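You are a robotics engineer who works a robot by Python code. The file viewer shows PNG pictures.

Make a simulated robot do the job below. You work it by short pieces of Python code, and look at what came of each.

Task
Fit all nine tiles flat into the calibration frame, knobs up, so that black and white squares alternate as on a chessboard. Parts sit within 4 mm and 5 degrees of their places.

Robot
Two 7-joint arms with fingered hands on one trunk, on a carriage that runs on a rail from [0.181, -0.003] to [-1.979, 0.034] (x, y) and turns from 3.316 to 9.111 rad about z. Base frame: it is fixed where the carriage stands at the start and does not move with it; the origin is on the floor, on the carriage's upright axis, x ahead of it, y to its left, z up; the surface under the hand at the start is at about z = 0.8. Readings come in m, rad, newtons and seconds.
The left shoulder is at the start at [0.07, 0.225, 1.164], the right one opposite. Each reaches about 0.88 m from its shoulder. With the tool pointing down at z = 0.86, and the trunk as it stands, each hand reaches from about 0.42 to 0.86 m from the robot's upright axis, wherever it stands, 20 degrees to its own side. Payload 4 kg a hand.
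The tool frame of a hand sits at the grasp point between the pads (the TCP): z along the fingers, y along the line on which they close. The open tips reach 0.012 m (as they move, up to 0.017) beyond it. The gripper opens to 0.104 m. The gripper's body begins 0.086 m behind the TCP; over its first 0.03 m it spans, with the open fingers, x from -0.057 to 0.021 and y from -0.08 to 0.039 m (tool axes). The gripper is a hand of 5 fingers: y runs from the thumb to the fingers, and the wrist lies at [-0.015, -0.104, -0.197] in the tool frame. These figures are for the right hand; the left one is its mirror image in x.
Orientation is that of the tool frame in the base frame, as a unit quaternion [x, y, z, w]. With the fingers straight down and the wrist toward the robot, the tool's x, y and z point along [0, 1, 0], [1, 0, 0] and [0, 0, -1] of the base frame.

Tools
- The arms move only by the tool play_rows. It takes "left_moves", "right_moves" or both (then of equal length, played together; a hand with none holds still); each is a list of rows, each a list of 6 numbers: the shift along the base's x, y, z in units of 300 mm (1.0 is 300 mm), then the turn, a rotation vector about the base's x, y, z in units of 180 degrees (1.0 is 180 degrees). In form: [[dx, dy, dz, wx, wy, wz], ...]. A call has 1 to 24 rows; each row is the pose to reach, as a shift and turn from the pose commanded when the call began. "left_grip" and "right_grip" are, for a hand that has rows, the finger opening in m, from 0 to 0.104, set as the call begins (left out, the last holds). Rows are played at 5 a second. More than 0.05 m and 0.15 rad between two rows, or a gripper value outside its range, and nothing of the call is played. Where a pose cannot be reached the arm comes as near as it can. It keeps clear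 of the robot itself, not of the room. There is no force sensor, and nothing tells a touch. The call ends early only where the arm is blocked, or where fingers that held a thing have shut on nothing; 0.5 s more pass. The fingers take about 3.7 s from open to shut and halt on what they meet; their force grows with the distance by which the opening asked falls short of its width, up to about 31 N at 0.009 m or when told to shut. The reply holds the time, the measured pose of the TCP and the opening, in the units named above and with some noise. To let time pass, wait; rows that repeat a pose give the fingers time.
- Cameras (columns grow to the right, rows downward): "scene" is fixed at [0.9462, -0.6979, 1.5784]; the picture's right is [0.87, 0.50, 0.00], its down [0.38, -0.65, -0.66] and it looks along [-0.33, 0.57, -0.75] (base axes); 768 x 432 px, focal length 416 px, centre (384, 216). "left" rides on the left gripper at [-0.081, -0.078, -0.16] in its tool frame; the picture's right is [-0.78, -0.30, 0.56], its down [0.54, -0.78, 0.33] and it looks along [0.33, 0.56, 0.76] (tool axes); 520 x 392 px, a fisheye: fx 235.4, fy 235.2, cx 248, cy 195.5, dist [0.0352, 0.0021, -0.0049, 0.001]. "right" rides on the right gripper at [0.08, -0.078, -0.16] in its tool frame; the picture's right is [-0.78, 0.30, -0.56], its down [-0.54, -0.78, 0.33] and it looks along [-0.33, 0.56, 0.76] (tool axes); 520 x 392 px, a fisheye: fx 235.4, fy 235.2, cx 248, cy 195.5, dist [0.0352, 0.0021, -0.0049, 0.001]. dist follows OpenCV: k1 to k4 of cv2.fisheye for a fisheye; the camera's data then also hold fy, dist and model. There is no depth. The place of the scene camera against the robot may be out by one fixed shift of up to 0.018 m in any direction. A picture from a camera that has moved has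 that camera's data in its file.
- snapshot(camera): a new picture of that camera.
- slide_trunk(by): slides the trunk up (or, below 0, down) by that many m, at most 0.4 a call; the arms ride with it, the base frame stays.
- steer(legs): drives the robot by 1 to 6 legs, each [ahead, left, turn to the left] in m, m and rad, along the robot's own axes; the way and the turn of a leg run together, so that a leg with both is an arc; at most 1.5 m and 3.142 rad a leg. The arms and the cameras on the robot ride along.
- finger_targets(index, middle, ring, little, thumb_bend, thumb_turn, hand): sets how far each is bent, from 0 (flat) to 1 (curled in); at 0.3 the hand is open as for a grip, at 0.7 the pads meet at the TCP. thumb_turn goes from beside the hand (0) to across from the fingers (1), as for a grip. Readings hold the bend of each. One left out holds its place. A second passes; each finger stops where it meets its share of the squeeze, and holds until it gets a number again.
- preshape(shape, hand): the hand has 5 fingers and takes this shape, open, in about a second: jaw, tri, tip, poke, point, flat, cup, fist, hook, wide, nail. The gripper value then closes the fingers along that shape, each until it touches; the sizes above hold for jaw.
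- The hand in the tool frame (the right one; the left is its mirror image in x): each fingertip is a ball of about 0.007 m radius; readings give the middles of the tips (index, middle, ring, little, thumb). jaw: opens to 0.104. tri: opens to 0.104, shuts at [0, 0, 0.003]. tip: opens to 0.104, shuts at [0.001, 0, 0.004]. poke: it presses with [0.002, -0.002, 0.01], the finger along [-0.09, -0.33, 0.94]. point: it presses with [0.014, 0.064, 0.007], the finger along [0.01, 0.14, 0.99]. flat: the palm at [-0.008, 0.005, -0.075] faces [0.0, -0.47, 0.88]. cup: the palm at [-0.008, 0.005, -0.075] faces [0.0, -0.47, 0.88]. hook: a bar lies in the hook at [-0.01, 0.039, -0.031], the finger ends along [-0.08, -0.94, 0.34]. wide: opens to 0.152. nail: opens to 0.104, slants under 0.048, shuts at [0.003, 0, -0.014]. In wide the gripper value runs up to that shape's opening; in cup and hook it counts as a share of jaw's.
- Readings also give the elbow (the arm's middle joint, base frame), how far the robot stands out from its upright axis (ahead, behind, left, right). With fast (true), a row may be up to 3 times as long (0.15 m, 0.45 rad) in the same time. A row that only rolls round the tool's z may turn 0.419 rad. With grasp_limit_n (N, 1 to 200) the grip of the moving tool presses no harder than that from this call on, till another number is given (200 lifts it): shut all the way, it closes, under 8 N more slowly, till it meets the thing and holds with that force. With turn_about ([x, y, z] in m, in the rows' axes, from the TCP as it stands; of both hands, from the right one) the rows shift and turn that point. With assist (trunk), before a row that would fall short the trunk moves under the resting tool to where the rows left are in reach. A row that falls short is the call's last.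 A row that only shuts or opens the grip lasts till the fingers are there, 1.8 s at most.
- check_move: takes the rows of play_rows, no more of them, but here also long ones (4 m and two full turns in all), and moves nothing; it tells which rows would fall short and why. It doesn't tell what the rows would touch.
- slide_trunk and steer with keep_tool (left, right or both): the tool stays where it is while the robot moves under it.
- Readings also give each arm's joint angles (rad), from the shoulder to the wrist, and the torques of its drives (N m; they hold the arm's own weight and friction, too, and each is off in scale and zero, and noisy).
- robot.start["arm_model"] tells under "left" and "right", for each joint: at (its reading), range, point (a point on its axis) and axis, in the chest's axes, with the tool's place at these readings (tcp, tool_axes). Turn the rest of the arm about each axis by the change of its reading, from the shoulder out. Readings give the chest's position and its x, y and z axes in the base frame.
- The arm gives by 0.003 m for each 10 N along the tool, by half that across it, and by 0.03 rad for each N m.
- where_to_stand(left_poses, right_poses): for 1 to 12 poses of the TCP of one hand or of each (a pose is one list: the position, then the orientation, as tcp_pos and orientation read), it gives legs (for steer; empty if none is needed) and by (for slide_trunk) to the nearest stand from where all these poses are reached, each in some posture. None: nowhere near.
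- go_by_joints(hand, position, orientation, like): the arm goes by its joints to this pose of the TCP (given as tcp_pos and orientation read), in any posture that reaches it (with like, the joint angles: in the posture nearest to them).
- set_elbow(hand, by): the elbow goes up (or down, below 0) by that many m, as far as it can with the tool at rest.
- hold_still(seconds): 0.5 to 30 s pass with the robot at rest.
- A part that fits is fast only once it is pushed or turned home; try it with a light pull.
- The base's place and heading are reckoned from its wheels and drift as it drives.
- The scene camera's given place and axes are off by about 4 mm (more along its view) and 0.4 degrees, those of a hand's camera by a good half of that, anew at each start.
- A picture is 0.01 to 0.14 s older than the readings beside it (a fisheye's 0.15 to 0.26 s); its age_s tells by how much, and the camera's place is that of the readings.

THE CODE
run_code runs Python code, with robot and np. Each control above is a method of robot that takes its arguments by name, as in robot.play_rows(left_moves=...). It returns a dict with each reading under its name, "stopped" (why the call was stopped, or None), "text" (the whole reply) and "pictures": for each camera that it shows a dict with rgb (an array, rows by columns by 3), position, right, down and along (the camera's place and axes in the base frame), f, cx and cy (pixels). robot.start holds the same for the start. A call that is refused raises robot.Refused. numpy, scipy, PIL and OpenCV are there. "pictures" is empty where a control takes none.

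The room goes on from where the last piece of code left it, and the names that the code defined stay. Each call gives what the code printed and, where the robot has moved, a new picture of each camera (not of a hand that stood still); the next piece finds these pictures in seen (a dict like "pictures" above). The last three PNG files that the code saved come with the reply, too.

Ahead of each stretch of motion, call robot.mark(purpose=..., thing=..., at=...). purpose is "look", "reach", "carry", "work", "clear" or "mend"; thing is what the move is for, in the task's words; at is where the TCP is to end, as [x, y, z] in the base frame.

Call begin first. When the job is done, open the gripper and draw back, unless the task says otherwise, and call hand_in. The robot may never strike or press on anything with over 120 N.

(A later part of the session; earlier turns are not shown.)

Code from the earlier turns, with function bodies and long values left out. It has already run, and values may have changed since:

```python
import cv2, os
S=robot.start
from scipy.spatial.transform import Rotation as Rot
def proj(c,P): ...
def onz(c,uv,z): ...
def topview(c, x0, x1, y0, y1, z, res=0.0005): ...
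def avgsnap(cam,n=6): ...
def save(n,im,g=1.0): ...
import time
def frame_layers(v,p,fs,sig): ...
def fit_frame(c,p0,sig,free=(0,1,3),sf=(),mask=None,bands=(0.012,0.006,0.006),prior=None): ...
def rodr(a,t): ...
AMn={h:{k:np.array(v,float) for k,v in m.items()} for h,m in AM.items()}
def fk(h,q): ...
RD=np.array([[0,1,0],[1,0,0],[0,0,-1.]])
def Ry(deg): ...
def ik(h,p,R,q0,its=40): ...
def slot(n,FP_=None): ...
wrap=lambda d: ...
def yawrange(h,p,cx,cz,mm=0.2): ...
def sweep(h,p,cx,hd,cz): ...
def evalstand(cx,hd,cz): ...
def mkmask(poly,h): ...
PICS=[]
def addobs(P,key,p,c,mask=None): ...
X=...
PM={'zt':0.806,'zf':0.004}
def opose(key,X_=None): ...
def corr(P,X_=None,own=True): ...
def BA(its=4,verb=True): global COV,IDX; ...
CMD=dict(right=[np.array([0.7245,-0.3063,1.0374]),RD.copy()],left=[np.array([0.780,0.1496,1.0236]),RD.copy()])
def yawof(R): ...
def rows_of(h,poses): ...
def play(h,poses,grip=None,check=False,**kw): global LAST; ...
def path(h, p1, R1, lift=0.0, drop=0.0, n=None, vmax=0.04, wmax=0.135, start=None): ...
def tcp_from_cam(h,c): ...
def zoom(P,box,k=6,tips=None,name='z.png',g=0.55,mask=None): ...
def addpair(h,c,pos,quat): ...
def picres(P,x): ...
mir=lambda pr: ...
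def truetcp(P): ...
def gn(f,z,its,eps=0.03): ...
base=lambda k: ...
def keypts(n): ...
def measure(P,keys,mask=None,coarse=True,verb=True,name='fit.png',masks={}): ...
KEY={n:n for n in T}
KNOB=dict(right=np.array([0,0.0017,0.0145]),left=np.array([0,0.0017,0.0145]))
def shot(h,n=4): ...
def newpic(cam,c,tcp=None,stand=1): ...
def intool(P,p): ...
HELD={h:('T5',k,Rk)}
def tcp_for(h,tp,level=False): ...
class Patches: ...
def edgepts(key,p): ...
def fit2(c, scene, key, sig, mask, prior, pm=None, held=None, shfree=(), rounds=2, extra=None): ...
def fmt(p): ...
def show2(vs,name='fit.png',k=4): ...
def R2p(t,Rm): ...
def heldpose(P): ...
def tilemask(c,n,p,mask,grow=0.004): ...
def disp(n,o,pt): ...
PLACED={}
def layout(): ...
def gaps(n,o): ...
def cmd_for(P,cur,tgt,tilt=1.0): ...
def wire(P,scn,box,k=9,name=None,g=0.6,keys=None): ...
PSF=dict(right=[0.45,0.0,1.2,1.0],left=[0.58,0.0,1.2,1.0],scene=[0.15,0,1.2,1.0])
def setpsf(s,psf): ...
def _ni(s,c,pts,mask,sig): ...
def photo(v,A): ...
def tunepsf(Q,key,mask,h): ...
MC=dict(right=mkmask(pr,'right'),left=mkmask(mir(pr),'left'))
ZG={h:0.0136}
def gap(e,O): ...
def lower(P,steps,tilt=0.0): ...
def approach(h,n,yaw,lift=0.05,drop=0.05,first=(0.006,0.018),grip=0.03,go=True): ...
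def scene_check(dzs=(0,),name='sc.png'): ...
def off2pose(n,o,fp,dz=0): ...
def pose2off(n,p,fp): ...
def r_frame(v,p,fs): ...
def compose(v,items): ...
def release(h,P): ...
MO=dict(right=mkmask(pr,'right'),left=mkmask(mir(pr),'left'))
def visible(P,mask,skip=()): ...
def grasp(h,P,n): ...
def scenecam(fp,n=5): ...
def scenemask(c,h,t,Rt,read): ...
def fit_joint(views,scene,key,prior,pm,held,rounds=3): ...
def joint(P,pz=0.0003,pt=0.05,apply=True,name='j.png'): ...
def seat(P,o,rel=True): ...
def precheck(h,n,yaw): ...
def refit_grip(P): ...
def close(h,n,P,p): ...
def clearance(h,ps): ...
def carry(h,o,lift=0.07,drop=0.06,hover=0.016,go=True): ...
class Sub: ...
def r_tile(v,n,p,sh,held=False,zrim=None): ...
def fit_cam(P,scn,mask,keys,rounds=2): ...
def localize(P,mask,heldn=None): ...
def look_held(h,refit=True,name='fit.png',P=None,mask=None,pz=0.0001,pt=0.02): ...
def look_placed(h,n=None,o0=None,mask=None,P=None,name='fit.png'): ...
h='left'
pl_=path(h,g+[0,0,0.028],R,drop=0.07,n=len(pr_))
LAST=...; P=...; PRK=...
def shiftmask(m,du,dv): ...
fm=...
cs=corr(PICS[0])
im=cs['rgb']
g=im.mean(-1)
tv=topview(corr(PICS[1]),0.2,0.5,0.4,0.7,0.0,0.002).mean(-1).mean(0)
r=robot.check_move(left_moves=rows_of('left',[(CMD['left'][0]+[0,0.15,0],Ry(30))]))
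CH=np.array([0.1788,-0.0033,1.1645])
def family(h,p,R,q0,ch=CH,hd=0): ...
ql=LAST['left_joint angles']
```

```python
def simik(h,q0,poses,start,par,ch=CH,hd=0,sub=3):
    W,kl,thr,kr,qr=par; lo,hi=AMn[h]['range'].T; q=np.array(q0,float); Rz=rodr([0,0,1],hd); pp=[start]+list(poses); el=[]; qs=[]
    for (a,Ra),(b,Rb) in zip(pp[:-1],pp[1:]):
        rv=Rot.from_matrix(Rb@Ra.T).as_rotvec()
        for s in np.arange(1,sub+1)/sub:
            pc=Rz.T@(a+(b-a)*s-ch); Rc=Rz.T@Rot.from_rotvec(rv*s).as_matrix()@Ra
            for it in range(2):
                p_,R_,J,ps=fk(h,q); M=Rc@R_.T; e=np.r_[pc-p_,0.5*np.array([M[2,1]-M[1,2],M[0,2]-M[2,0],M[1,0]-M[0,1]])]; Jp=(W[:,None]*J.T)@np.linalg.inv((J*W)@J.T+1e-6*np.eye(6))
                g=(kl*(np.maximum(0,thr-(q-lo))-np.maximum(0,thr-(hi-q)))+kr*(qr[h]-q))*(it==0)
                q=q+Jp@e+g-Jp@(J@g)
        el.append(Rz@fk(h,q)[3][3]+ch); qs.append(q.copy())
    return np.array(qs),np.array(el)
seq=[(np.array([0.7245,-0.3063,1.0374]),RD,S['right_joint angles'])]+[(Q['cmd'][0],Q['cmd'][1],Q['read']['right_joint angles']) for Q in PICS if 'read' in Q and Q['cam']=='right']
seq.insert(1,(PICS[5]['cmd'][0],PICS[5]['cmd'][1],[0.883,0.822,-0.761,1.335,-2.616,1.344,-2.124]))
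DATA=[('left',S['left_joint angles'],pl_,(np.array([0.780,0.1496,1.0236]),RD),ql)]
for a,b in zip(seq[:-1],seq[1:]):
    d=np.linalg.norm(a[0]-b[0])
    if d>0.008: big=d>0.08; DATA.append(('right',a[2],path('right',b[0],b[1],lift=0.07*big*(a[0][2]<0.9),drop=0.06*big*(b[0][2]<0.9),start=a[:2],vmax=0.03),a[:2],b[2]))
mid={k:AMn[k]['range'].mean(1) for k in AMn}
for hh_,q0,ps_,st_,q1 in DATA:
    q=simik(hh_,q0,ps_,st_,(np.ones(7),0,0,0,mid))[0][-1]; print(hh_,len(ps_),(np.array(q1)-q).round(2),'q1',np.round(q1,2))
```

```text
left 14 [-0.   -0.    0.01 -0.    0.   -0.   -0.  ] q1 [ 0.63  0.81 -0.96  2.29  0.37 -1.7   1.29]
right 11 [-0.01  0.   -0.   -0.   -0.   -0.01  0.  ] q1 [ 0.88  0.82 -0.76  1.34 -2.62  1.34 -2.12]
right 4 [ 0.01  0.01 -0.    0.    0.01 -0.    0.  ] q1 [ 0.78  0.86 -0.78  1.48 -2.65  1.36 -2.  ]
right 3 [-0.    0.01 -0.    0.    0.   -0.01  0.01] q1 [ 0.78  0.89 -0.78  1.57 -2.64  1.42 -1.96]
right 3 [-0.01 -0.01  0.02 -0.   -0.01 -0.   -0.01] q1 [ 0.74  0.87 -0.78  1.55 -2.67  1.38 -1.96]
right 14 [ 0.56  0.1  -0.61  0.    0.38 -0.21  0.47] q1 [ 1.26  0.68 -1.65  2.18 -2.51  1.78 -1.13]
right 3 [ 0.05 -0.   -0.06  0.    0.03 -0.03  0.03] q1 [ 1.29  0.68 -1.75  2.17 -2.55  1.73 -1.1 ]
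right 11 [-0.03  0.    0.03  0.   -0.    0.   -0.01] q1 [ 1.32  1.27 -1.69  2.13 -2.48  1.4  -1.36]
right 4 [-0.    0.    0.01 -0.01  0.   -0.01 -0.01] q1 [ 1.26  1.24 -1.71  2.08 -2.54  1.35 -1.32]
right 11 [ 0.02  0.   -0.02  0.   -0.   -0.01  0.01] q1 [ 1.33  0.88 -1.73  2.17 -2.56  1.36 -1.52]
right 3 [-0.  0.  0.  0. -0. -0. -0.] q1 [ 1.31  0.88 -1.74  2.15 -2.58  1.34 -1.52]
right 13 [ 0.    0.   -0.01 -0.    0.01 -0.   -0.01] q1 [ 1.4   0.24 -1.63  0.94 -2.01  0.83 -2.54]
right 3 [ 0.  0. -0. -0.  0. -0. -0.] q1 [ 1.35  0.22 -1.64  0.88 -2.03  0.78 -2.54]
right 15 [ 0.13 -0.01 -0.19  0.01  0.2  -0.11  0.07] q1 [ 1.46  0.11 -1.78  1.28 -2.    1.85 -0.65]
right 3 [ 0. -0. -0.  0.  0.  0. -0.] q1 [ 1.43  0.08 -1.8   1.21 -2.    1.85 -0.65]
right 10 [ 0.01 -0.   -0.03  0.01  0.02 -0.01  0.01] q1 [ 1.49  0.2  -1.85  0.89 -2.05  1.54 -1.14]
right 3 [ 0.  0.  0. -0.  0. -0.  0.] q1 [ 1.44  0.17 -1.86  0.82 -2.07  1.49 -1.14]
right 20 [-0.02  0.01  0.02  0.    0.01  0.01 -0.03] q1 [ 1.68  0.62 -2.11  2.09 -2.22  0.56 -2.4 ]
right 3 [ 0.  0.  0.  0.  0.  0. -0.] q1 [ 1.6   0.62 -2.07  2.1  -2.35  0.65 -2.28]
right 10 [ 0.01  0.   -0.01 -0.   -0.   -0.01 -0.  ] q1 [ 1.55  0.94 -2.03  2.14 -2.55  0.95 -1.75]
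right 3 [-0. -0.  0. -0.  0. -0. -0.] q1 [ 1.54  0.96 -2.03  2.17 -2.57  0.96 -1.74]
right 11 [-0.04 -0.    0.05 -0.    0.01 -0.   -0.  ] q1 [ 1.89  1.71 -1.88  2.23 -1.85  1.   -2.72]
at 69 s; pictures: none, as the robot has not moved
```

```python
best=[]
for thr in(0.15,0.2,0.25,0.3):
    for kl in(0.1,0.3,0.8):
        best.append((round(sum(((np.array(q1)-simik(hh_,q0,ps_,st_,(np.ones(7),kl,thr,0,mid))[0][-1])**2).sum() for hh_,q0,ps_,st_,q1 in DATA),3),thr,kl))
print(sorted(best)[:4]); PAR=(np.ones(7),sorted(best)[0][2],sorted(best)[0][1],0,mid)
def report(qs,el):
    lo,hi=AMn['left']['range'].T; mg=np.minimum(qs-lo,hi-qs); wall=(0.548-0.018*el[:,0]-el[:,1]-0.076).min(); tab=(np.hypot(np.maximum(0.525-el[:,0],0),el[:,2]-0.8)-0.078).min()
    return 'wall %.3f table %.3f margin %.2f j%d end el %s'%(wall,tab,mg.min(),mg.min(0).argmin()+1,el[-1].round(2)),wall
def app_path(n,yaw,start):
    R=Ry(yaw); g=opose(KEY[n])[:3]-R@KNOB['left']; up=[(start[0]+[0,0,z],start[1]) for z in(0.007,0.02,0.032)]
    return up+path('left',g+[0,0,0.028],R,lift=0.03,drop=0.05,start=up[-1],vmax=0.035,wmax=0.145)+[(g+[0,0,0.014],R),(g,R)]
def car_path(n,start):
    b=slot(n,opose('frame')); Rt=Ry(yawof(start[1])+wrap(np.degrees(b[3]-opose(KEY[n])[3]))); pt=b[:3]+[0,0,0.0146]; up=[(start[0]+[0,0,0.006],start[1])]
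    return up+path('left',pt+[0,0,0.02],Rt,lift=0.07,drop=0.06,start=up[-1],vmax=0.03,wmax=0.147)+[(pt+[0,0,0.01],Rt),(pt,Rt)]
def simtile(n,yaw,q,st,first=False,verb=True):
    a=[(st[0]-[0,0,0.014],st[1]),(st[0]-[0,0,0.028],st[1])] if first else app_path(n,yaw,st); qs,el=simik('left',q,a,st,PAR); r1=report(qs,el)[0]
    b=car_path(n,a[-1]); qs,el=simik('left',qs[-1],b,a[-1],PAR)
    if verb: print(n,yaw,'| pick',r1,'| place',report(qs,el)[0])
    return qs[-1],b[-1]
q1,s1=simtile('F2',12,ql,tuple(CMD['left']),True)
for y in(20,40,60): q2,s2=simtile('F1',y,q1,s1)
q2,s2=simtile('F1',40,q1,s1,verb=False)
for y in(-70,-40,-20,0,20,40): simtile('Y',y,q2,s2)
for y in(-40,0): q3,s3=simtile('T4',y,q2,s2)
for y in(-75,-85,-95): simtile('L',y,q3,s3)
```

```text
[(np.float64(0.219), 0.25, 0.8), (np.float64(0.299), 0.3, 0.8), (np.float64(0.343), 0.2, 0.8), (np.float64(0.349), 0.3, 0.3)]
F2 12 | pick wall 0.009 table 0.132 margin 0.24 j4 end el [0.39 0.46 0.96] | place wall 0.009 table 0.123 margin 0.23 j4 end el [0.55 0.21 1.01]
F1 20 | pick wall 0.079 table 0.114 margin 0.44 j2 end el [0.5  0.37 0.99] | place wall 0.060 table 0.116 margin 0.48 j6 end el [0.55 0.23 1.01]
F1 40 | pick wall 0.095 table 0.109 margin 0.31 j6 end el [0.52 0.34 0.99] | place wall 0.075 table 0.111 margin 0.35 j6 end el [0.54 0.27 1.  ]
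F1 60 | pick wall 0.108 table 0.122 margin 0.14 j6 end el [0.54 0.31 1.  ] | place wall 0.082 table 0.126 margin 0.19 j6 end el [0.54 0.3  1.02]
Y -70 | pick wall -0.087 table 0.126 margin 0.56 j4 end el [0.31 0.55 1.1 ] | place wall -0.085 table 0.158 margin 0.18 j6 end el [0.57 0.25 1.05]
Y -40 | pick wall -0.093 table 0.126 margin 0.41 j4 end el [0.29 0.56 1.13] | place wall -0.092 table 0.138 margin 0.42 j6 end el [0.55 0.3  1.02]
Y -20 | pick wall -0.093 table 0.126 margin 0.30 j4 end el [0.28 0.56 1.13] | place wall -0.093 table 0.128 margin 0.34 j4 end el [0.53 0.33 1.01]
Y 0 | pick wall -0.091 table 0.126 margin 0.22 j4 end el [0.29 0.56 1.11] | place wall -0.090 table 0.122 margin 0.24 j4 end el [0.51 0.36 1.  ]
Y 20 | pick wall -0.084 table 0.126 margin 0.16 j4 end el [0.31 0.55 1.08] | place wall -0.082 table 0.118 margin 0.18 j4 end el [0.5  0.38 0.99]
Y 40 | pick wall -0.066 table 0.126 margin 0.14 j4 end el [0.33 0.53 1.04] | place wall -0.064 table 0.111 margin 0.17 j4 end el [0.49 0.38 0.99]
T4 -40 | pick wall 0.145 table 0.126 margin 0.60 j2 end el [0.55 0.29 1.03] | place wall 0.144 table 0.126 margin 0.68 j2 end el [0.54 0.3  1.  ]
T4 0 | pick wall 0.136 table 0.126 margin 0.60 j2 end el [0.55 0.27 1.01] | place wall 0.138 table 0.115 margin 0.60 j2 end el [0.53 0.32 0.99]
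L -75 | pick wall 0.021 table 0.118 margin 0.66 j6 end el [0.5  0.42 1.04] | place wall 0.021 table 0.134 margin 0.22 j2 end el [0.54 0.14 1.01]
L -85 | pick wall 0.030 table 0.118 margin 0.54 j6 end el [0.52 0.4  1.05] | place wall 0.032 table 0.132 margin 0.28 j2 end el [0.55 0.16 1.01]
L -95 | pick wall 0.039 table 0.118 margin 0.42 j6 end el [0.54 0.37 1.06] | place wall 0.045 table 0.132 margin 0.33 j2 end el [0.55 0.18 1.01]
at 69 s; pictures: none, as the robot has not moved
```

```python
ORDER=['T5','I','U','S','F2','F1','T4','L','Y']; PSF['left']=[0.69,0.18,1.8,1.35]
P=grasp(h,P,'F2'); print(LAST['stands out'],LAST['left_elbow'],LAST['left_joint torques'])
zoom(P,(170,160,350,330),mask=MC[h])
```

```text
left F1 d mm [-1.4 -0.5  1.1] deg [0.16 0.   0.  ] rms 4.4
  left T4 d mm [-2.6  0.6  1.8] deg [0.01 0.   0.  ] rms 4.5
true-cmd [0.5 0.8 0.4] down [ -0.1  -0.5 -28.5]
left t 70.7 stopped None tcp [0.635, 0.1749, 0.8198] yaw 11.9 err mm [ 1.3 -1.1 -0.1] mrad [ 1.  2. -2.] w 0.0294
left cam-tcp [0.6351 0.1759 0.8194] err mm [ 1.4 -0.1 -0.5] mrad [ 0.6  1.9 -0.4]
  left F2 d mm [-0.3 -0.4  0.3] deg [-0.03  0.    0.  ] rms 4.0
  left F1 d mm [-1.5 -0.6  0.4] deg [0.1 0.  0. ] rms 4.5
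  left T4 d mm [-2.9  0.4  1.3] deg [0.24 0.   0.  ] rms 4.6
knob in tool [ 0.3 -0.5 12.9]
zs [0.0129 0.0133 0.0137]
left t 72.7 stopped None tcp [0.6348, 0.1751, 0.8198] yaw 11.9 err mm [ 1.1 -0.9 -0.1] mrad [ 0.  0. -2.] w 0.003
[[-0.0095, 0.0111, 0.0042], [0.0087, 0.0063, 0.0044], [0.025, -0.0063, -0.0603], [0.0364, -0.0087, -0.066], [0.0006, -0.0106, 0.0028]]
left cam-tcp [0.6348 0.1758 0.8195] err mm [ 1.1 -0.2 -0.4] mrad [ 0.4  1.1 -0.7]
grip: moved mm [ 2.06 -0.46 -0.05] deg [ 2.19  0.43 -0.12] rms 4.4 4.5 [-0.39  2.09 13.36]
[0.502, 2.38, 0.534, 0.632] [0.3926, 0.4563, 0.9634] [10.48, 4.58, 5.38, 4.72, -0.79, 0.17, -0.09]
at 73 s; pictures: scene, left, fit.png, z.png
```

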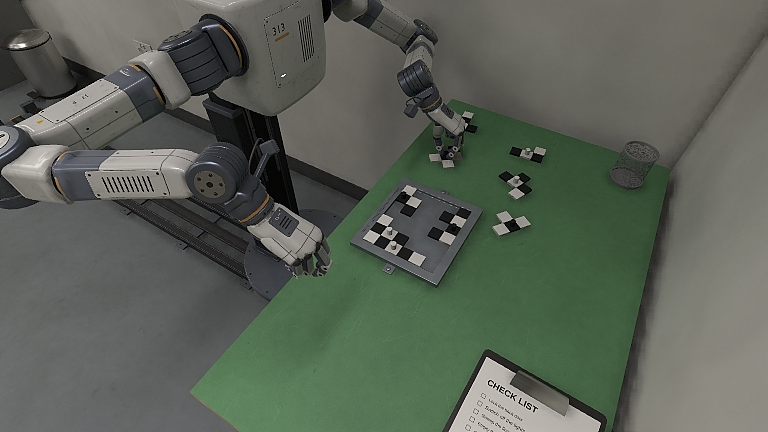

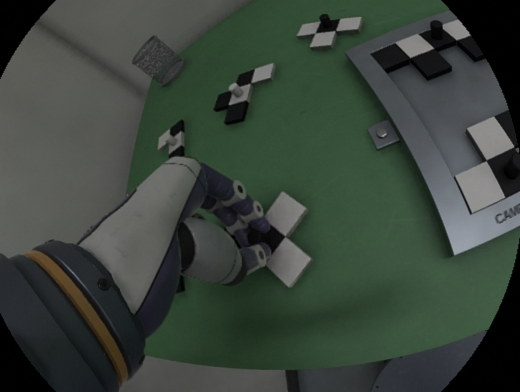

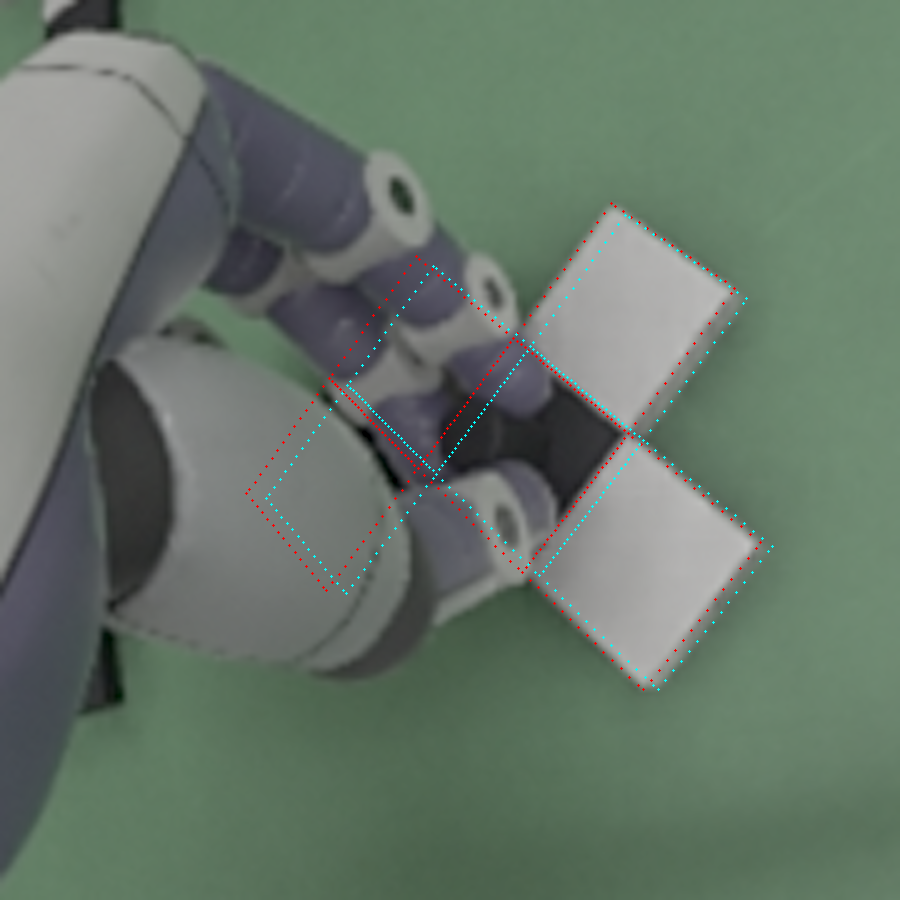

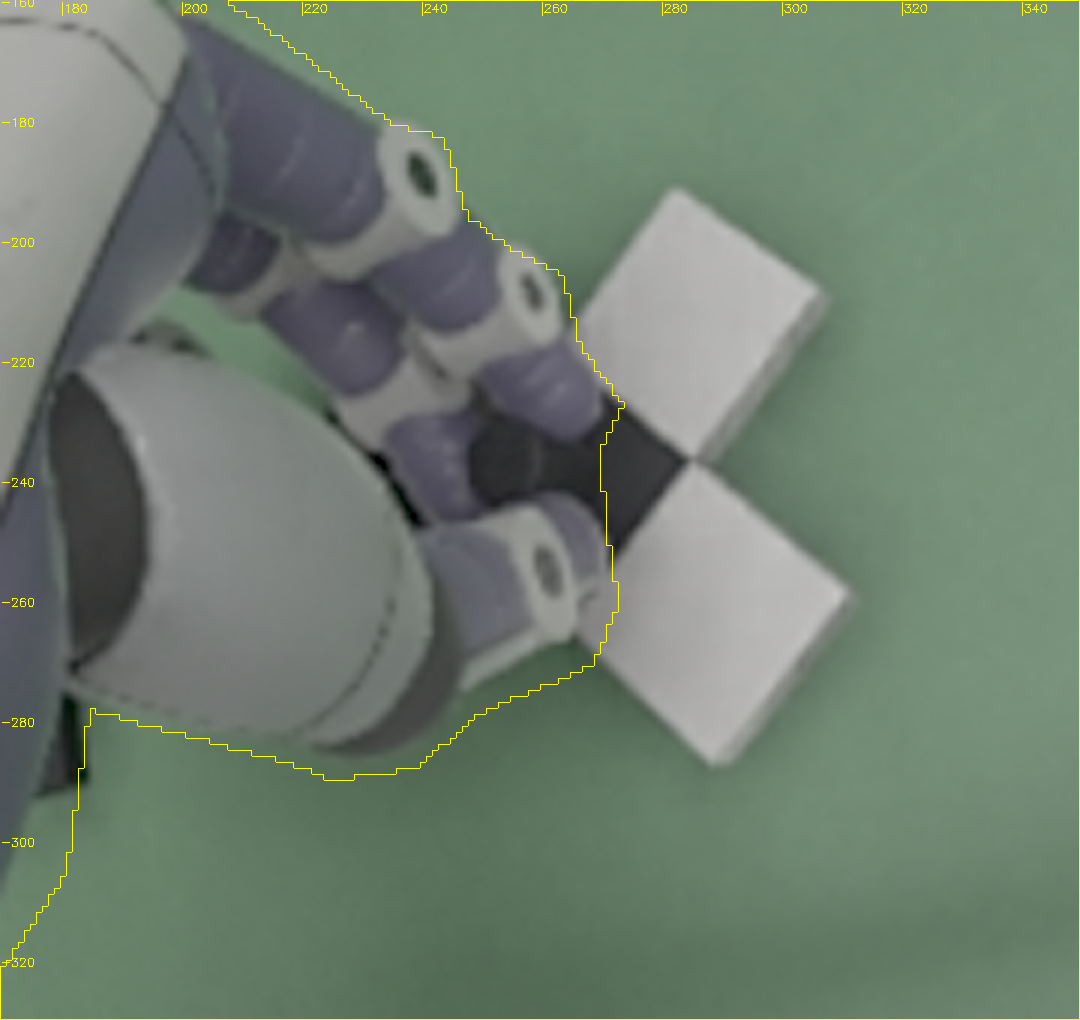

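```python
MC['left']=MC['left']&np.roll(MC['left'],-3,0)&np.roll(MC['left'],1,1)
_play=play if '_play' not in globals() else _play
def play(h,poses,grip=None,check=False,**kw):
    if h=='left' and not check and len(poses)>5:
        txt,wall=report(*simik('left',LAST['left_joint angles'],poses,tuple(CMD[h]),PAR,ch=np.array(LAST['chest position']))); print(txt)
        if wall<0.005: raise RuntimeError('elbow too near the wall')
    return _play(h,poses,grip,check,**kw)
def parked(P):
    c=avgsnap('right',4); Q=newpic('right',c,tcp_from_cam('right',c)[0]); m=MO['right']&scenemask(corr(Q),'left',*truetcp(P),P['read']); n=HELD['left'][0]
    c,_=localize(Q,tilemask(corr(Q),n,P['scn'][n],m) if n not in PLACED else m); return c,m
_vis=visible if '_vis' not in globals() else _vis
GONE={'F2'}
def visible(P,mask,skip=()): return _vis(P,mask,list(skip)+list(GONE))
def joint(P,pz=0.0003,pt=0.05,apply=True,name='j.png',third=True):
    h=P['cam']; n,k,Rk=HELD[h]; scn=dict(P['scn']); cs=scenecam(scn['frame']); ms=scenemask(cs,h,*truetcp(P),P['read']); pm=scn[n].copy(); pm[2]+=k[2]-ZG[h]
    views=[(corr(P),PSF[h],MC[h],40),(cs,PSF['scene'],ms,50)]
    if third: c3,m3=parked(P); views.append((c3,PSF['right'],m3,40))
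    V=fit_joint(views,scn,n,[.003,.003,pz,.05,pt,pt],pm,n); o=pose2off(n,scn[n],scn['frame'])
    print('JOINT',n,o.round(2),[(v.n,float(v.rms.round(1))) for v in V],'knob',(intool(P,scn[n])[0]*1e3).round(2),gaps(n,o[:3]))
    if apply: P['scn']=scn; P['o']=o; HELD[h]=(n,*intool(P,scn[n])); ZG[h]=HELD[h][1][2]
    if name and len(V)>1: show2([V[-1]],name,8)
print(gaps('F2',[0,3,0]))
P=carry(h,[0,3,0])
```

```text
{'+xU': 1.74, '-xT5': 1.83, '-yI': 3.17, '-yT5': 2.6}
21 yaw -116.2 every row is in reach clear 0.0109
wall 0.010 table 0.123 margin 0.23 j4 end el [0.56 0.21 1.02]
left t 77.2 stopped None tcp [0.7047, -0.1181, 0.8422] yaw -115.9 err mm [ 0.2 -1.2  1. ] mrad [-2.  0.  5.] w 0.0023
[[-0.0085, 0.0099, 0.0038], [0.008, 0.0067, 0.0038], [0.0249, -0.0042, -0.0654], [0.0369, -0.0045, -0.0707], [0.0006, -0.0106, 0.0028]] [1.105, 0.031, -1.152, 1.082, 1.552, -1.381, -1.131]
left cam-tcp [ 0.7036 -0.1171  0.8407] err mm [-0.9 -0.2 -0.6] mrad [1.3 0.1 6.3]
 cam fit [] [-0.9  1.7  2.5 -0.9 -1.9 -1.3] -> [-0.4  1.8  2.8  0.6  1.7 -0.2] rms 5.3
 in-hand change mm [-0.68  0.61  0.08] deg [-1.07  1.96  1.31] rms 6.0
 frame mm [ 0.01 -0.03  0.  ] deg [-0.01  0.    0.  ] rms 5.1
  placed T5 [-1.05  1.08  0.07] was [-1.1   1.1   0.05] n 54 rms 6.1
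  placed I [-1.61 -0.35  0.3 ] was [-1.25 -0.35  0.7 ] n 18 rms 6.8
  placed U [ 1.06 -0.39  0.04] was [ 1.   -0.28  0.01] n 60 rms 3.4
  placed S [-0.72  0.09  0.54] was [-0.7   0.07  0.38] n 67 rms 6.5
 true-cmd mm [-1.32  1.58  2.26] knob in tool [-1.27  1.84 13.28] torq [18.06, -2.91, 5.95, 4.74, 0.63, 0.35, -0.06]
F2 [dx dy yaw dz tx ty] [-2.08  5.47 -0.74 18.37  1.65  1.23] gaps {'+xU': 3.24, '-xT5': -0.83, '-yI': 5.07, '-yT5': 5.27}
Traceback (most recent call last):
  File "code58", line 11, in parked
    c,_=localize(Q,tilemask(corr(Q),n,P['scn'][n],m) if n not in PLACED else m); return c,m
        ~~~~~~~~^^^^^^^^^^^^^^^^^^^^^^^^^^^^^^^^^^^^^^^^^^^^^^^^^^^^^^^^^^^^^^^
  File "code45", line 38, in localize
    PM.pop(P['id'],None); return _loc(P,mask,heldn)
                                 ~~~~^^^^^^^^^^^^^^
  File "code45", line 32, in localize
    s2={**scn,**{k:opose(k) for k in ex}}; e0=X[P['id']].copy(); v=fit_cam(P,s2,hm,list(s2)); print(' cam fit',ex,(e0*1e3).round(1),'->',(X[P['id']]*1e3).round(1),'rms %.1f'%v.rms)
                                                                   ~~~~~~~^^^^^^^^^^^^^^^^^^
  File "code45", line 17, in fit_cam
    c=corr(P); v=Patches(c,np.vstack([edgepts(k,scn[k]) for k in keys]),mask,PSF[h]); d0=v.d.copy(); R0=camR(c).T; e0=X[P['id']].copy()
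                                                                                         ^^^
AttributeError: 'Patches' object has no attribute 'd'
at 77 s; pictures: scene, left, fit.png
```

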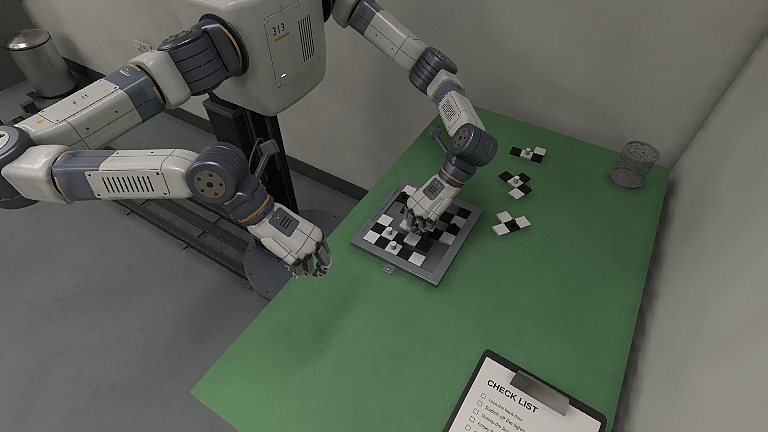

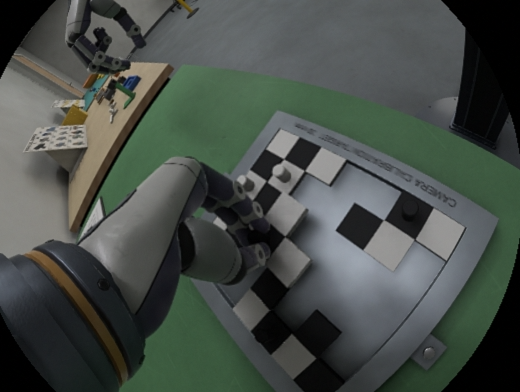

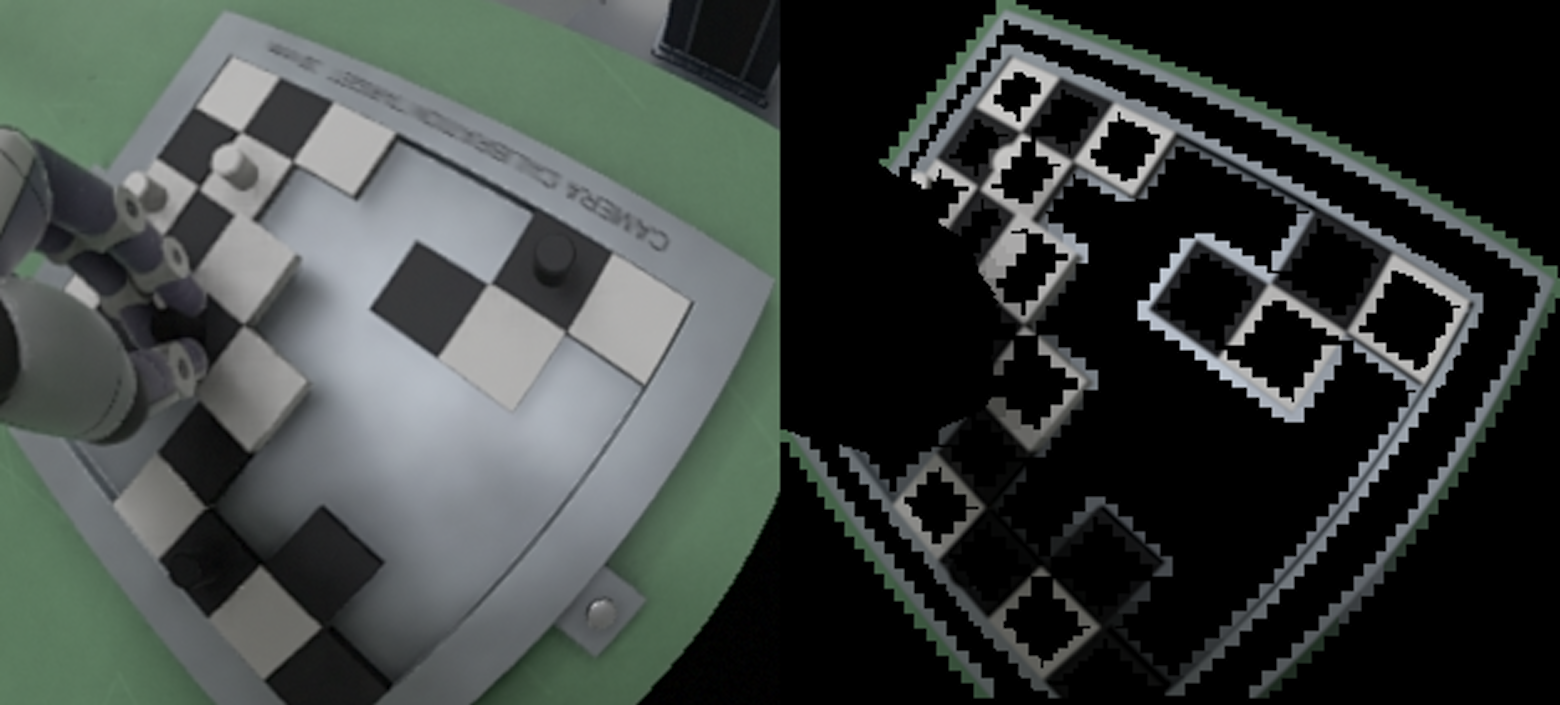

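```python
PICS.pop(); P=PICS[-1]; assert P['cam']=='left'
SPH=np.random.default_rng(0).normal(size=(80,3)); SPH/=np.linalg.norm(SPH,axis=1,keepdims=True)
def scenemask(c,h,t,Rt,read):
    m=np.ones(c['rgb'].shape[:2],np.uint8); sx=1 if h=='right' else -1; ft=np.array(read[h+'_fingertips'])
    def hull(sp): cv2.fillConvexPoly(m,cv2.convexHull(proj(c,np.vstack([w+r*SPH for w,r in sp])).round().astype(np.int32)),0)
    W=lambda p,s=sx:t+Rt@(np.array(p)*[s,1,1])
    hull([(W(ft[0],1),.010),(W(ft[1],1),.010),(W([.012,.032,-.03]),.014),(W([-.01,.036,-.03]),.014)])
    hull([(W(ft[4],1),.012),(W([0,-.03,-.03]),.016),(W([0,-.04,-.08]),.025)])
    hull([(W([.012,.032,-.03]),.014),(W([-.01,.036,-.03]),.014),(W([-.045,.02,-.045]),.018),(W([.012,.025,-.08]),.02),(W([-.045,.02,-.08]),.02),(W([-.015,-.06,-.14]),.045)])
    if 'dist' not in c:
        hull([(W([-.015,-.06,-.14]),.045),(W([-.015,-.104,-.197]),.05)]); hull([(W([-.015,-.104,-.197]),.05),(np.array(read[h+'_elbow']),.07)]); hull([(W([.085,-.083,-.17]),.028),(W([0,-.09,-.17]),.015)])
    return m>0
joint(P,pz=0.001)
Q=PICS[-1]; zoom(Q,(0,10,200,200),k=5,mask=scenemask(corr(Q),'left',*truetcp(P),P['read']))
```

```text
cam fit [] [-1.7 -1.5  1.   0.2  0.8  0.5] -> [-1.6 -1.3  1.2 -0.6  1.8  0.6] rms 6.1
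JOINT F2 [-1.85  5.16 -0.66 18.02  2.21  1.4 ] [(30, 6.1), (12, 12.3), (24, 8.0)] knob [-0.93  2.03 13.64] {'+xU': 3.08, '-xT5': -0.55, '-yI': 4.82, '-yT5': 4.94}
at 77 s; pictures: j.png, z.png
```

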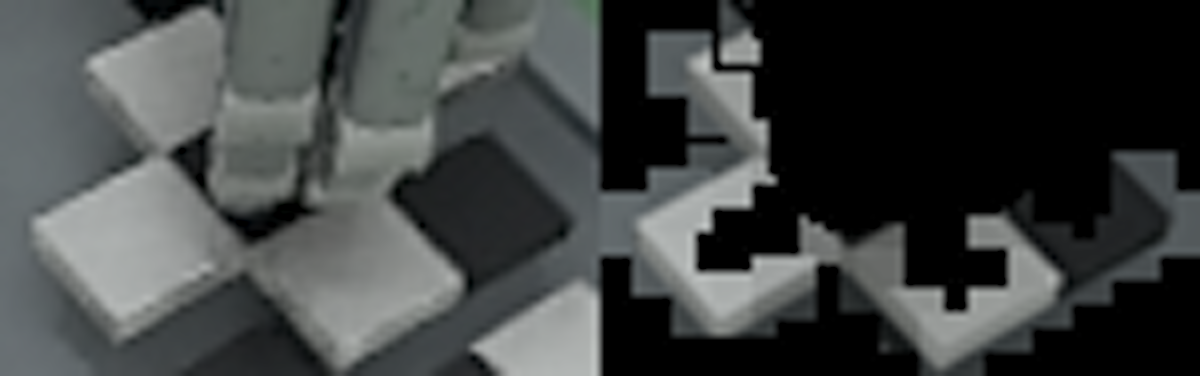

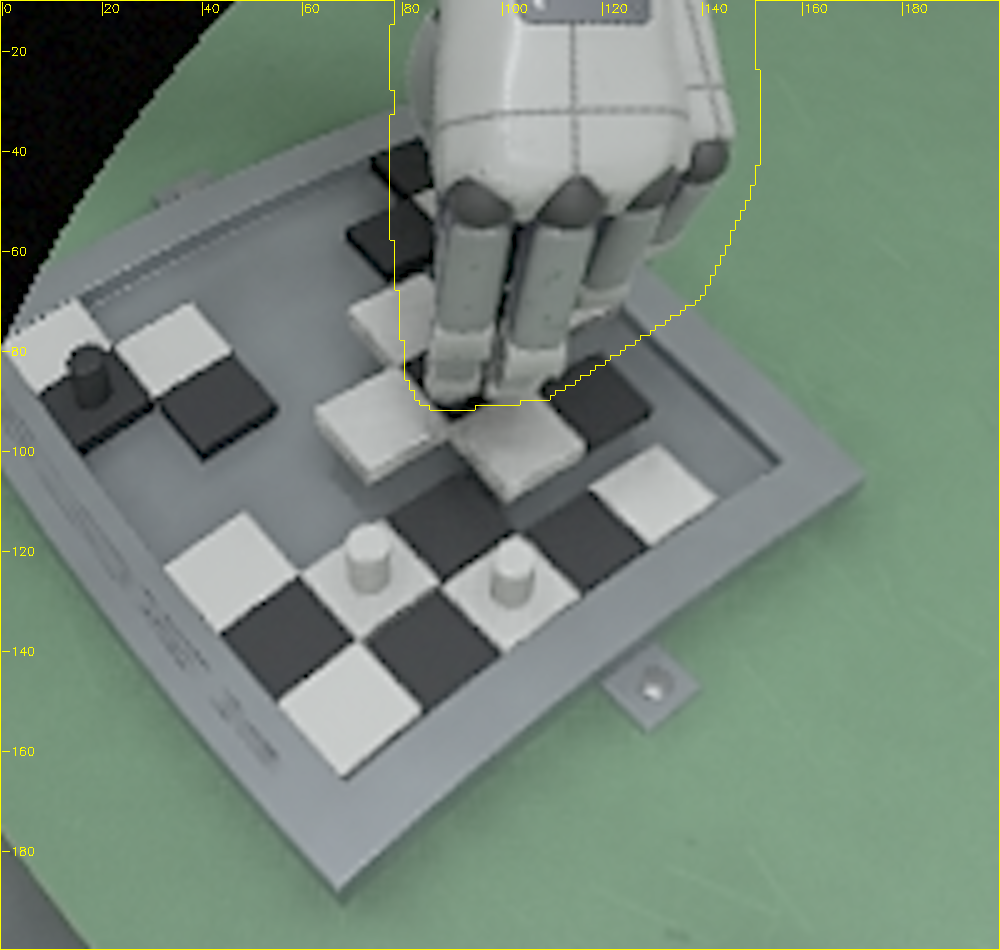

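```python
PLACED['I']=np.array([-1.35,-0.35,0.55]); PLACED['S']=np.array([-0.71,0.08,0.45]); PLACED['U']=np.array([1.03,-0.34,0.03])
o=[-0.4,3.2,0]; r=lower(P,[(o,15.5),(o,11.5),(o,9.5),(o,8.8)],tilt=1.0); P=look_held(h,name=None,pt=0.005,refit=False); joint(P,name=None)
```

```text
move mm [ 1.07 -1.44 -9.25] deg [-2.23 -1.38  0.66]
left t 78.1 stopped None tcp [0.7064, -0.1184, 0.8336] yaw -115.5 err mm [ 0.8 -0.1  1.6] mrad [-2.  1.  0.] w 0.0024
left cam-tcp [ 0.7046 -0.1189  0.8329] err mm [-1.  -0.6  0.9] mrad [-2.2  1.2  1.7]
 cam fit [] [-0.7  1.8  1.7  0.6 -3.8  0.1] -> [-0.5  2.3  1.6  1.2 -0.2  1.9] rms 5.7
 in-hand change mm [-0.21  0.28  0.05] deg [-0.03 -0.2   0.13] rms 6.1
 true-cmd mm [-1.46  1.74  2.54] knob in tool [-1.24  1.87 13.58] torq [18.27, -2.96, 6.23, 4.28, 0.68, 0.37, -0.11]
F2 [dx dy yaw dz tx ty] [-0.69  3.53 -0.17  9.01 -0.35  0.06] gaps {'+xU': 2.33, '-xT5': 1.0, '-yI': 3.76, '-yT5': 3.17}
 cam fit [] [-1.7 -1.7  1.   0.4  0.8  0.3] -> [-1.6 -1.6  1.3 -0.   2.6  0.5] rms 6.5
JOINT F2 [-0.55  3.19 -0.11  8.53 -0.45 -0.09] [(30, 6.4), (13, 18.1), (22, 9.6)] knob [-0.99  2.11 14.08] {'+xU': 2.24, '-xT5': 1.19, '-yI': 3.47, '-yT5': 2.82}
at 78 s; pictures: scene, left
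```

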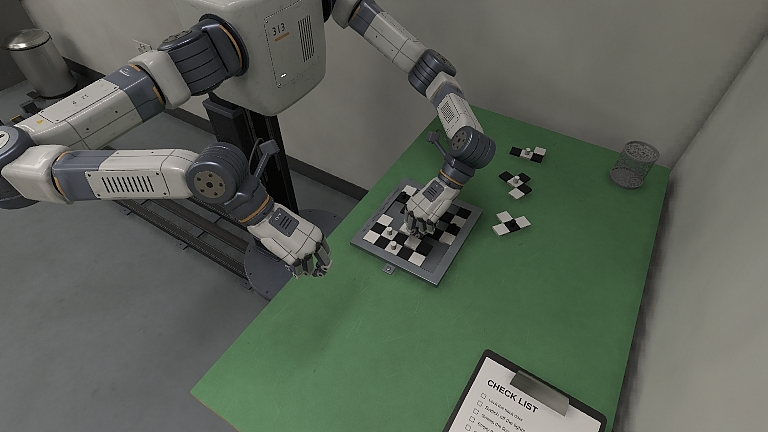

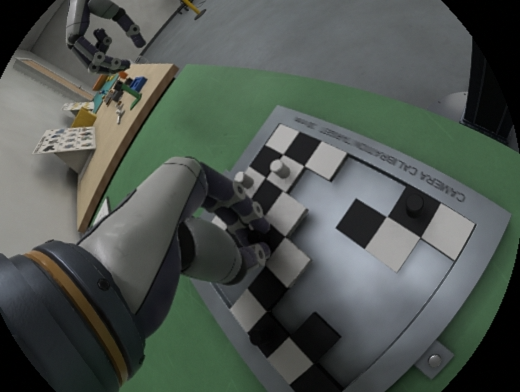

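```python
r=lower(P,[([0,3,0],7),([0,2.8,0],4.2),([0,1.8,0],2.4),([0,0.3,0],2.2),([0,-1.1,0],2.2),([0,-2.0,0],2.2)]); print(r['left_fingertips'])
PLACED['T5']=np.array([-1.0,-0.5,-0.4]); PLACED['I']=np.array([-1.35,-1.3,0.1])
P=look_held(h,pt=0.01); joint(P,name=None)
```

```text
move mm [ 0.45 -5.2  -6.33] deg [-0.    0.    0.11]
wall 0.242 table 0.129 margin 0.44 j2 end el [0.55 0.22 1.01]
left t 79.6 stopped None tcp [0.7069, -0.1237, 0.8263] yaw -115.3 err mm [ 0.8 -0.2  0.6] mrad [0. 0. 2.] w 0.0025
[[-0.0085, 0.0099, 0.0038], [0.008, 0.0067, 0.0038], [0.0249, -0.0042, -0.0654], [0.0369, -0.0045, -0.0707], [0.0006, -0.0106, 0.0028]]
left cam-tcp [ 0.7056 -0.1232  0.8272] err mm [-0.4  0.3  1.6] mrad [-1.2 -0.1  0.2]
 cam fit [] [-0.8  2.1 -0.6 -0.7 -3.7  0.4] -> [-0.3  2.2 -0.1 -2.3  3.2  1.5] rms 7.2
 in-hand change mm [-0.1   0.66  0.03] deg [-0.58 -0.09  0.22] rms 5.9
 frame mm [-0.19 -0.11  0.  ] deg [-0.08  0.    0.  ] rms 5.9
  placed T5 [-0.74 -0.17 -0.51] was [-1.  -0.5 -0.4] n 57 rms 8.6
  placed I [-1.57 -1.65 -0.13] was [-1.35 -1.3   0.1 ] n 19 rms 9.0
  placed U [ 1.11 -0.44  0.15] was [ 1.03 -0.34  0.03] n 64 rms 3.2
  placed S [-0.72  0.06  0.47] was [-0.71  0.08  0.45] n 73 rms 7.6
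 true-cmd mm [-0.74  2.49  1.48] knob in tool [-1.37  1.55 14.02] torq [18.18, -3.8, 5.7, 5.23, 0.81, 0.47, -0.04]
F2 [dx dy yaw dz tx ty] [ 0.56 -0.66 -0.69  1.02 -0.7   0.25] gaps {'+xU': 0.68, '-xT5': 1.86, '-yI': 0.71, '-yT5': 1.07}
 cam fit [] [-1.7 -1.8  1.   0.2  1.   0.2] -> [-2.1 -2.3 -0.8  4.1 -3.   1.4] rms 6.3
JOINT F2 [ 0.56 -1.   -0.72  0.29 -0.5   0.51] [(30, 6.1), (12, 18.0), (22, 9.4)] knob [-1.25  1.84 14.76] {'+xU': 0.65, '-xT5': 1.84, '-yI': 0.34, '-yT5': 0.74}
at 80 s; pictures: scene, left, fit.png
```

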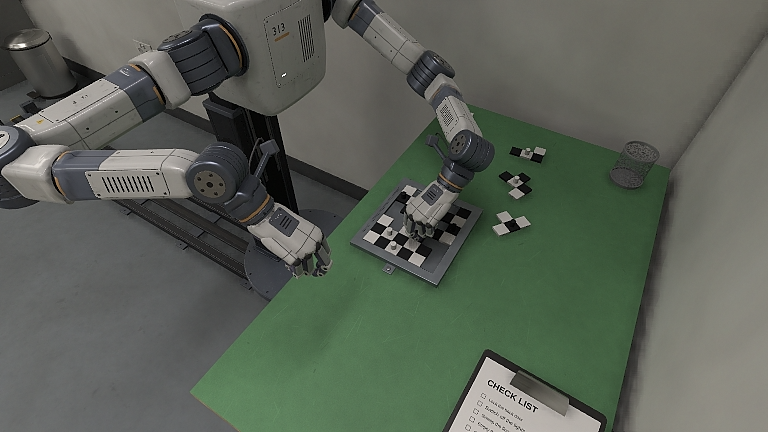

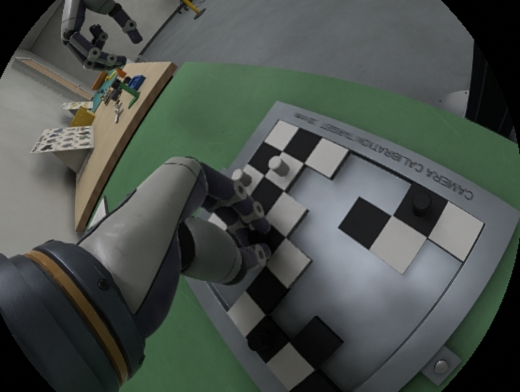

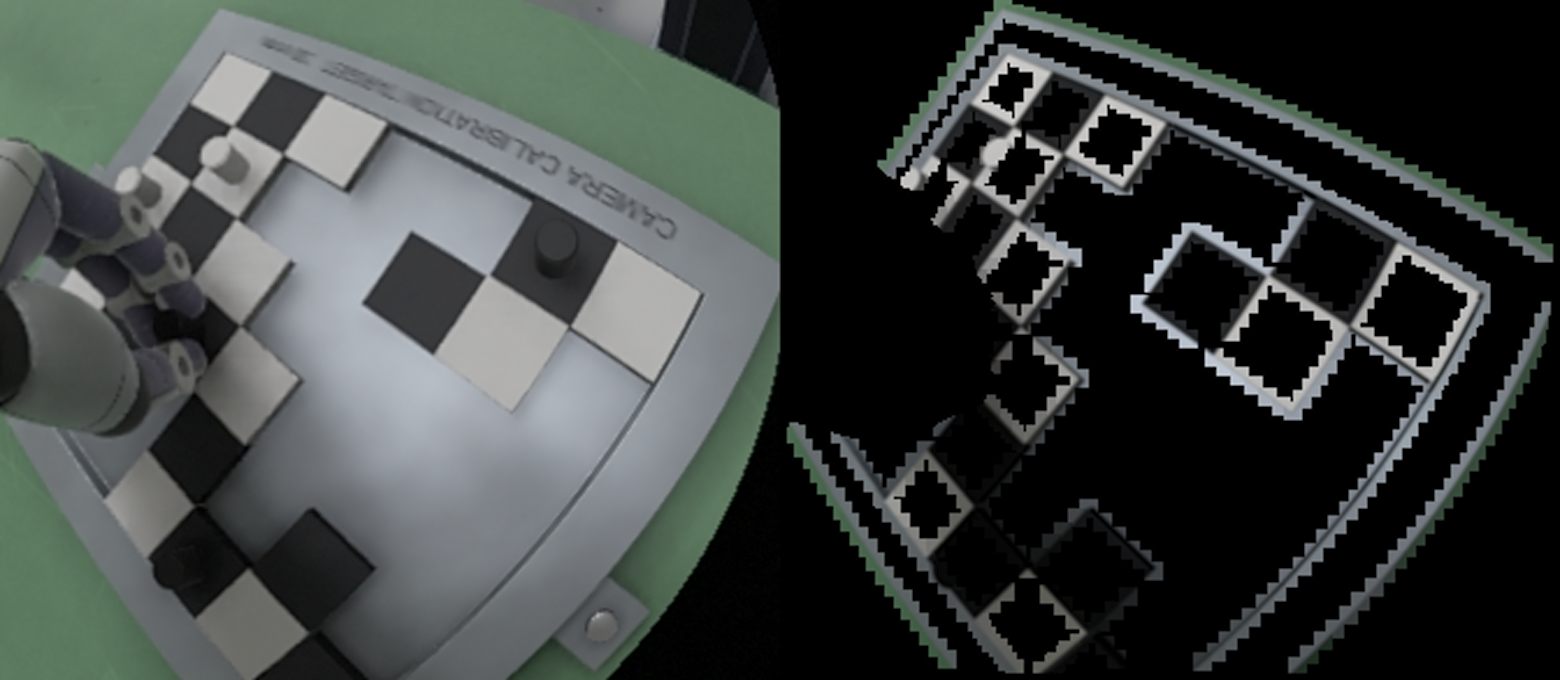

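```python
def survey(P,moved,held=None,iters=2,maskL=None,upd=True):
    hL=P['cam']; fp=opose('frame'); tt=truetcp(P)
    c=avgsnap('right',4); Q=newpic('right',c,tcp_from_cam('right',c)[0]); cs=scenecam(fp)
    mk={id(P):(MC if held else MO)[hL] if maskL is None else maskL,id(Q):MO['right']&scenemask(corr(Q),'left',*tt,P['read'])}; ms=scenemask(cs,'left',*tt,P['read'])
    scn={'frame':fp,**{m:off2pose(m,o,fp) for m,o in PLACED.items()}}
    if held: scn[held]=off2pose(held,P['o'][:3],fp,P['o'][3]*1e-3)
    for it in range(iters):
        for Z in(P,Q):
            m=mk[id(Z)]
            for k in(moved if it==0 else [])+([held] if held else []): m=tilemask(corr(Z),k,scn[k],m)
            if it==0 and Z is Q:
                fm=m
                for k in PLACED: fm=tilemask(corr(Z),k,scn[k],fm,0.005)
                measure(Z,['frame'],fm,name=None,verb=False); x0={k:v.copy() for k,v in X.items()}; BA(2,False); e=X[Z['id']]; X.update(x0); X[Z['id']]=e; Z['obs'].clear()
            s2={k:v for k,v in scn.items() if k!=held}; v=fit_cam(Z,s2,m,list(s2)); PM[Z['id']]=X[Z['id']].copy(); print(' ',Z['cam'],(X[Z['id']]*1e3).round(1),v.rms.round(1))
        views=[(corr(P),PSF[hL],mk[id(P)],40),(cs,PSF['scene'],ms,60),(corr(Q),PSF['right'],mk[id(Q)],40)]
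        for k in(moved if it<iters-1 else list(PLACED))+([held] if held else []):
            V=fit_joint(views,scn,k,[.002,.002,.001,.03,.01,.01] if k==held else [.002,.002,0,.03,0,0],scn[k].copy(),held,rounds=2); o=pose2off(k,scn[k],fp)
            if it==iters-1:
                print(k,o[:6 if k==held else 3].round(2),[(v.n,float(v.rms.round(1))) for v in V])
                if k==held: P['o']=o; HELD[hL]=(k,*intool(P,scn[k])); ZG[hL]=HELD[hL][1][2]; print(HELD[hL][1])
                elif upd: PLACED[k]=o[:3]
    P['scn']=scn
    for k in moved: print(k,gaps(k,PLACED[k]))
    if held: print(held,gaps(held,P['o'][:3]))
t0=time.time(); survey(P,['T5','I'],'F2'); print(time.time()-t0)
zoom(PICS[-1],(20,50,180,180),k=7); wire(P,{},(200,105,380,330),5,'a.png');
```

```text
left [-0.7  3.2 -0.3  0.1 -0.4  1.8] 5.5
  right [-1.8 -1.9  1.1  0.3  1.1  0.6] 5.1
  left [-0.6  3.2 -0.3  1.   0.   2. ] 5.7
  right [-1.6 -1.8  0.7  0.9  1.9  0.6] 6.0
T5 [-0.61  0.24 -0.54] [(57, 6.4), (21, 18.0), (39, 8.4)]
I [-1.4  -0.89 -0.18] [(20, 7.6), (21, 16.4), (29, 7.9)]
U [ 1.02 -0.4   0.08] [(64, 3.1), (14, 7.7), (3, 4.3)]
S [-0.7   0.08  0.51] [(73, 7.3), (6, 11.6), (22, 8.3)]
F2 [ 0.62 -0.88 -0.6   0.18 -0.53  0.11] [(30, 5.8), (12, 16.0), (22, 8.9)]
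[-0.00078649  0.0020349   0.0146892 ]
T5 {'+xI': 0.14, '-xwall': 0.64, '-yI': 1.5, '-ywall': 2.05}
I {'+yT5': 1.5, '-xT5': 0.14, '-ywall': 0.54}
F2 {'+xU': 0.68, '-xT5': 1.64, '-yI': 0.52, '-yT5': 0.2}
16.042922735214233
at 80 s; pictures: z.png, a.png
```

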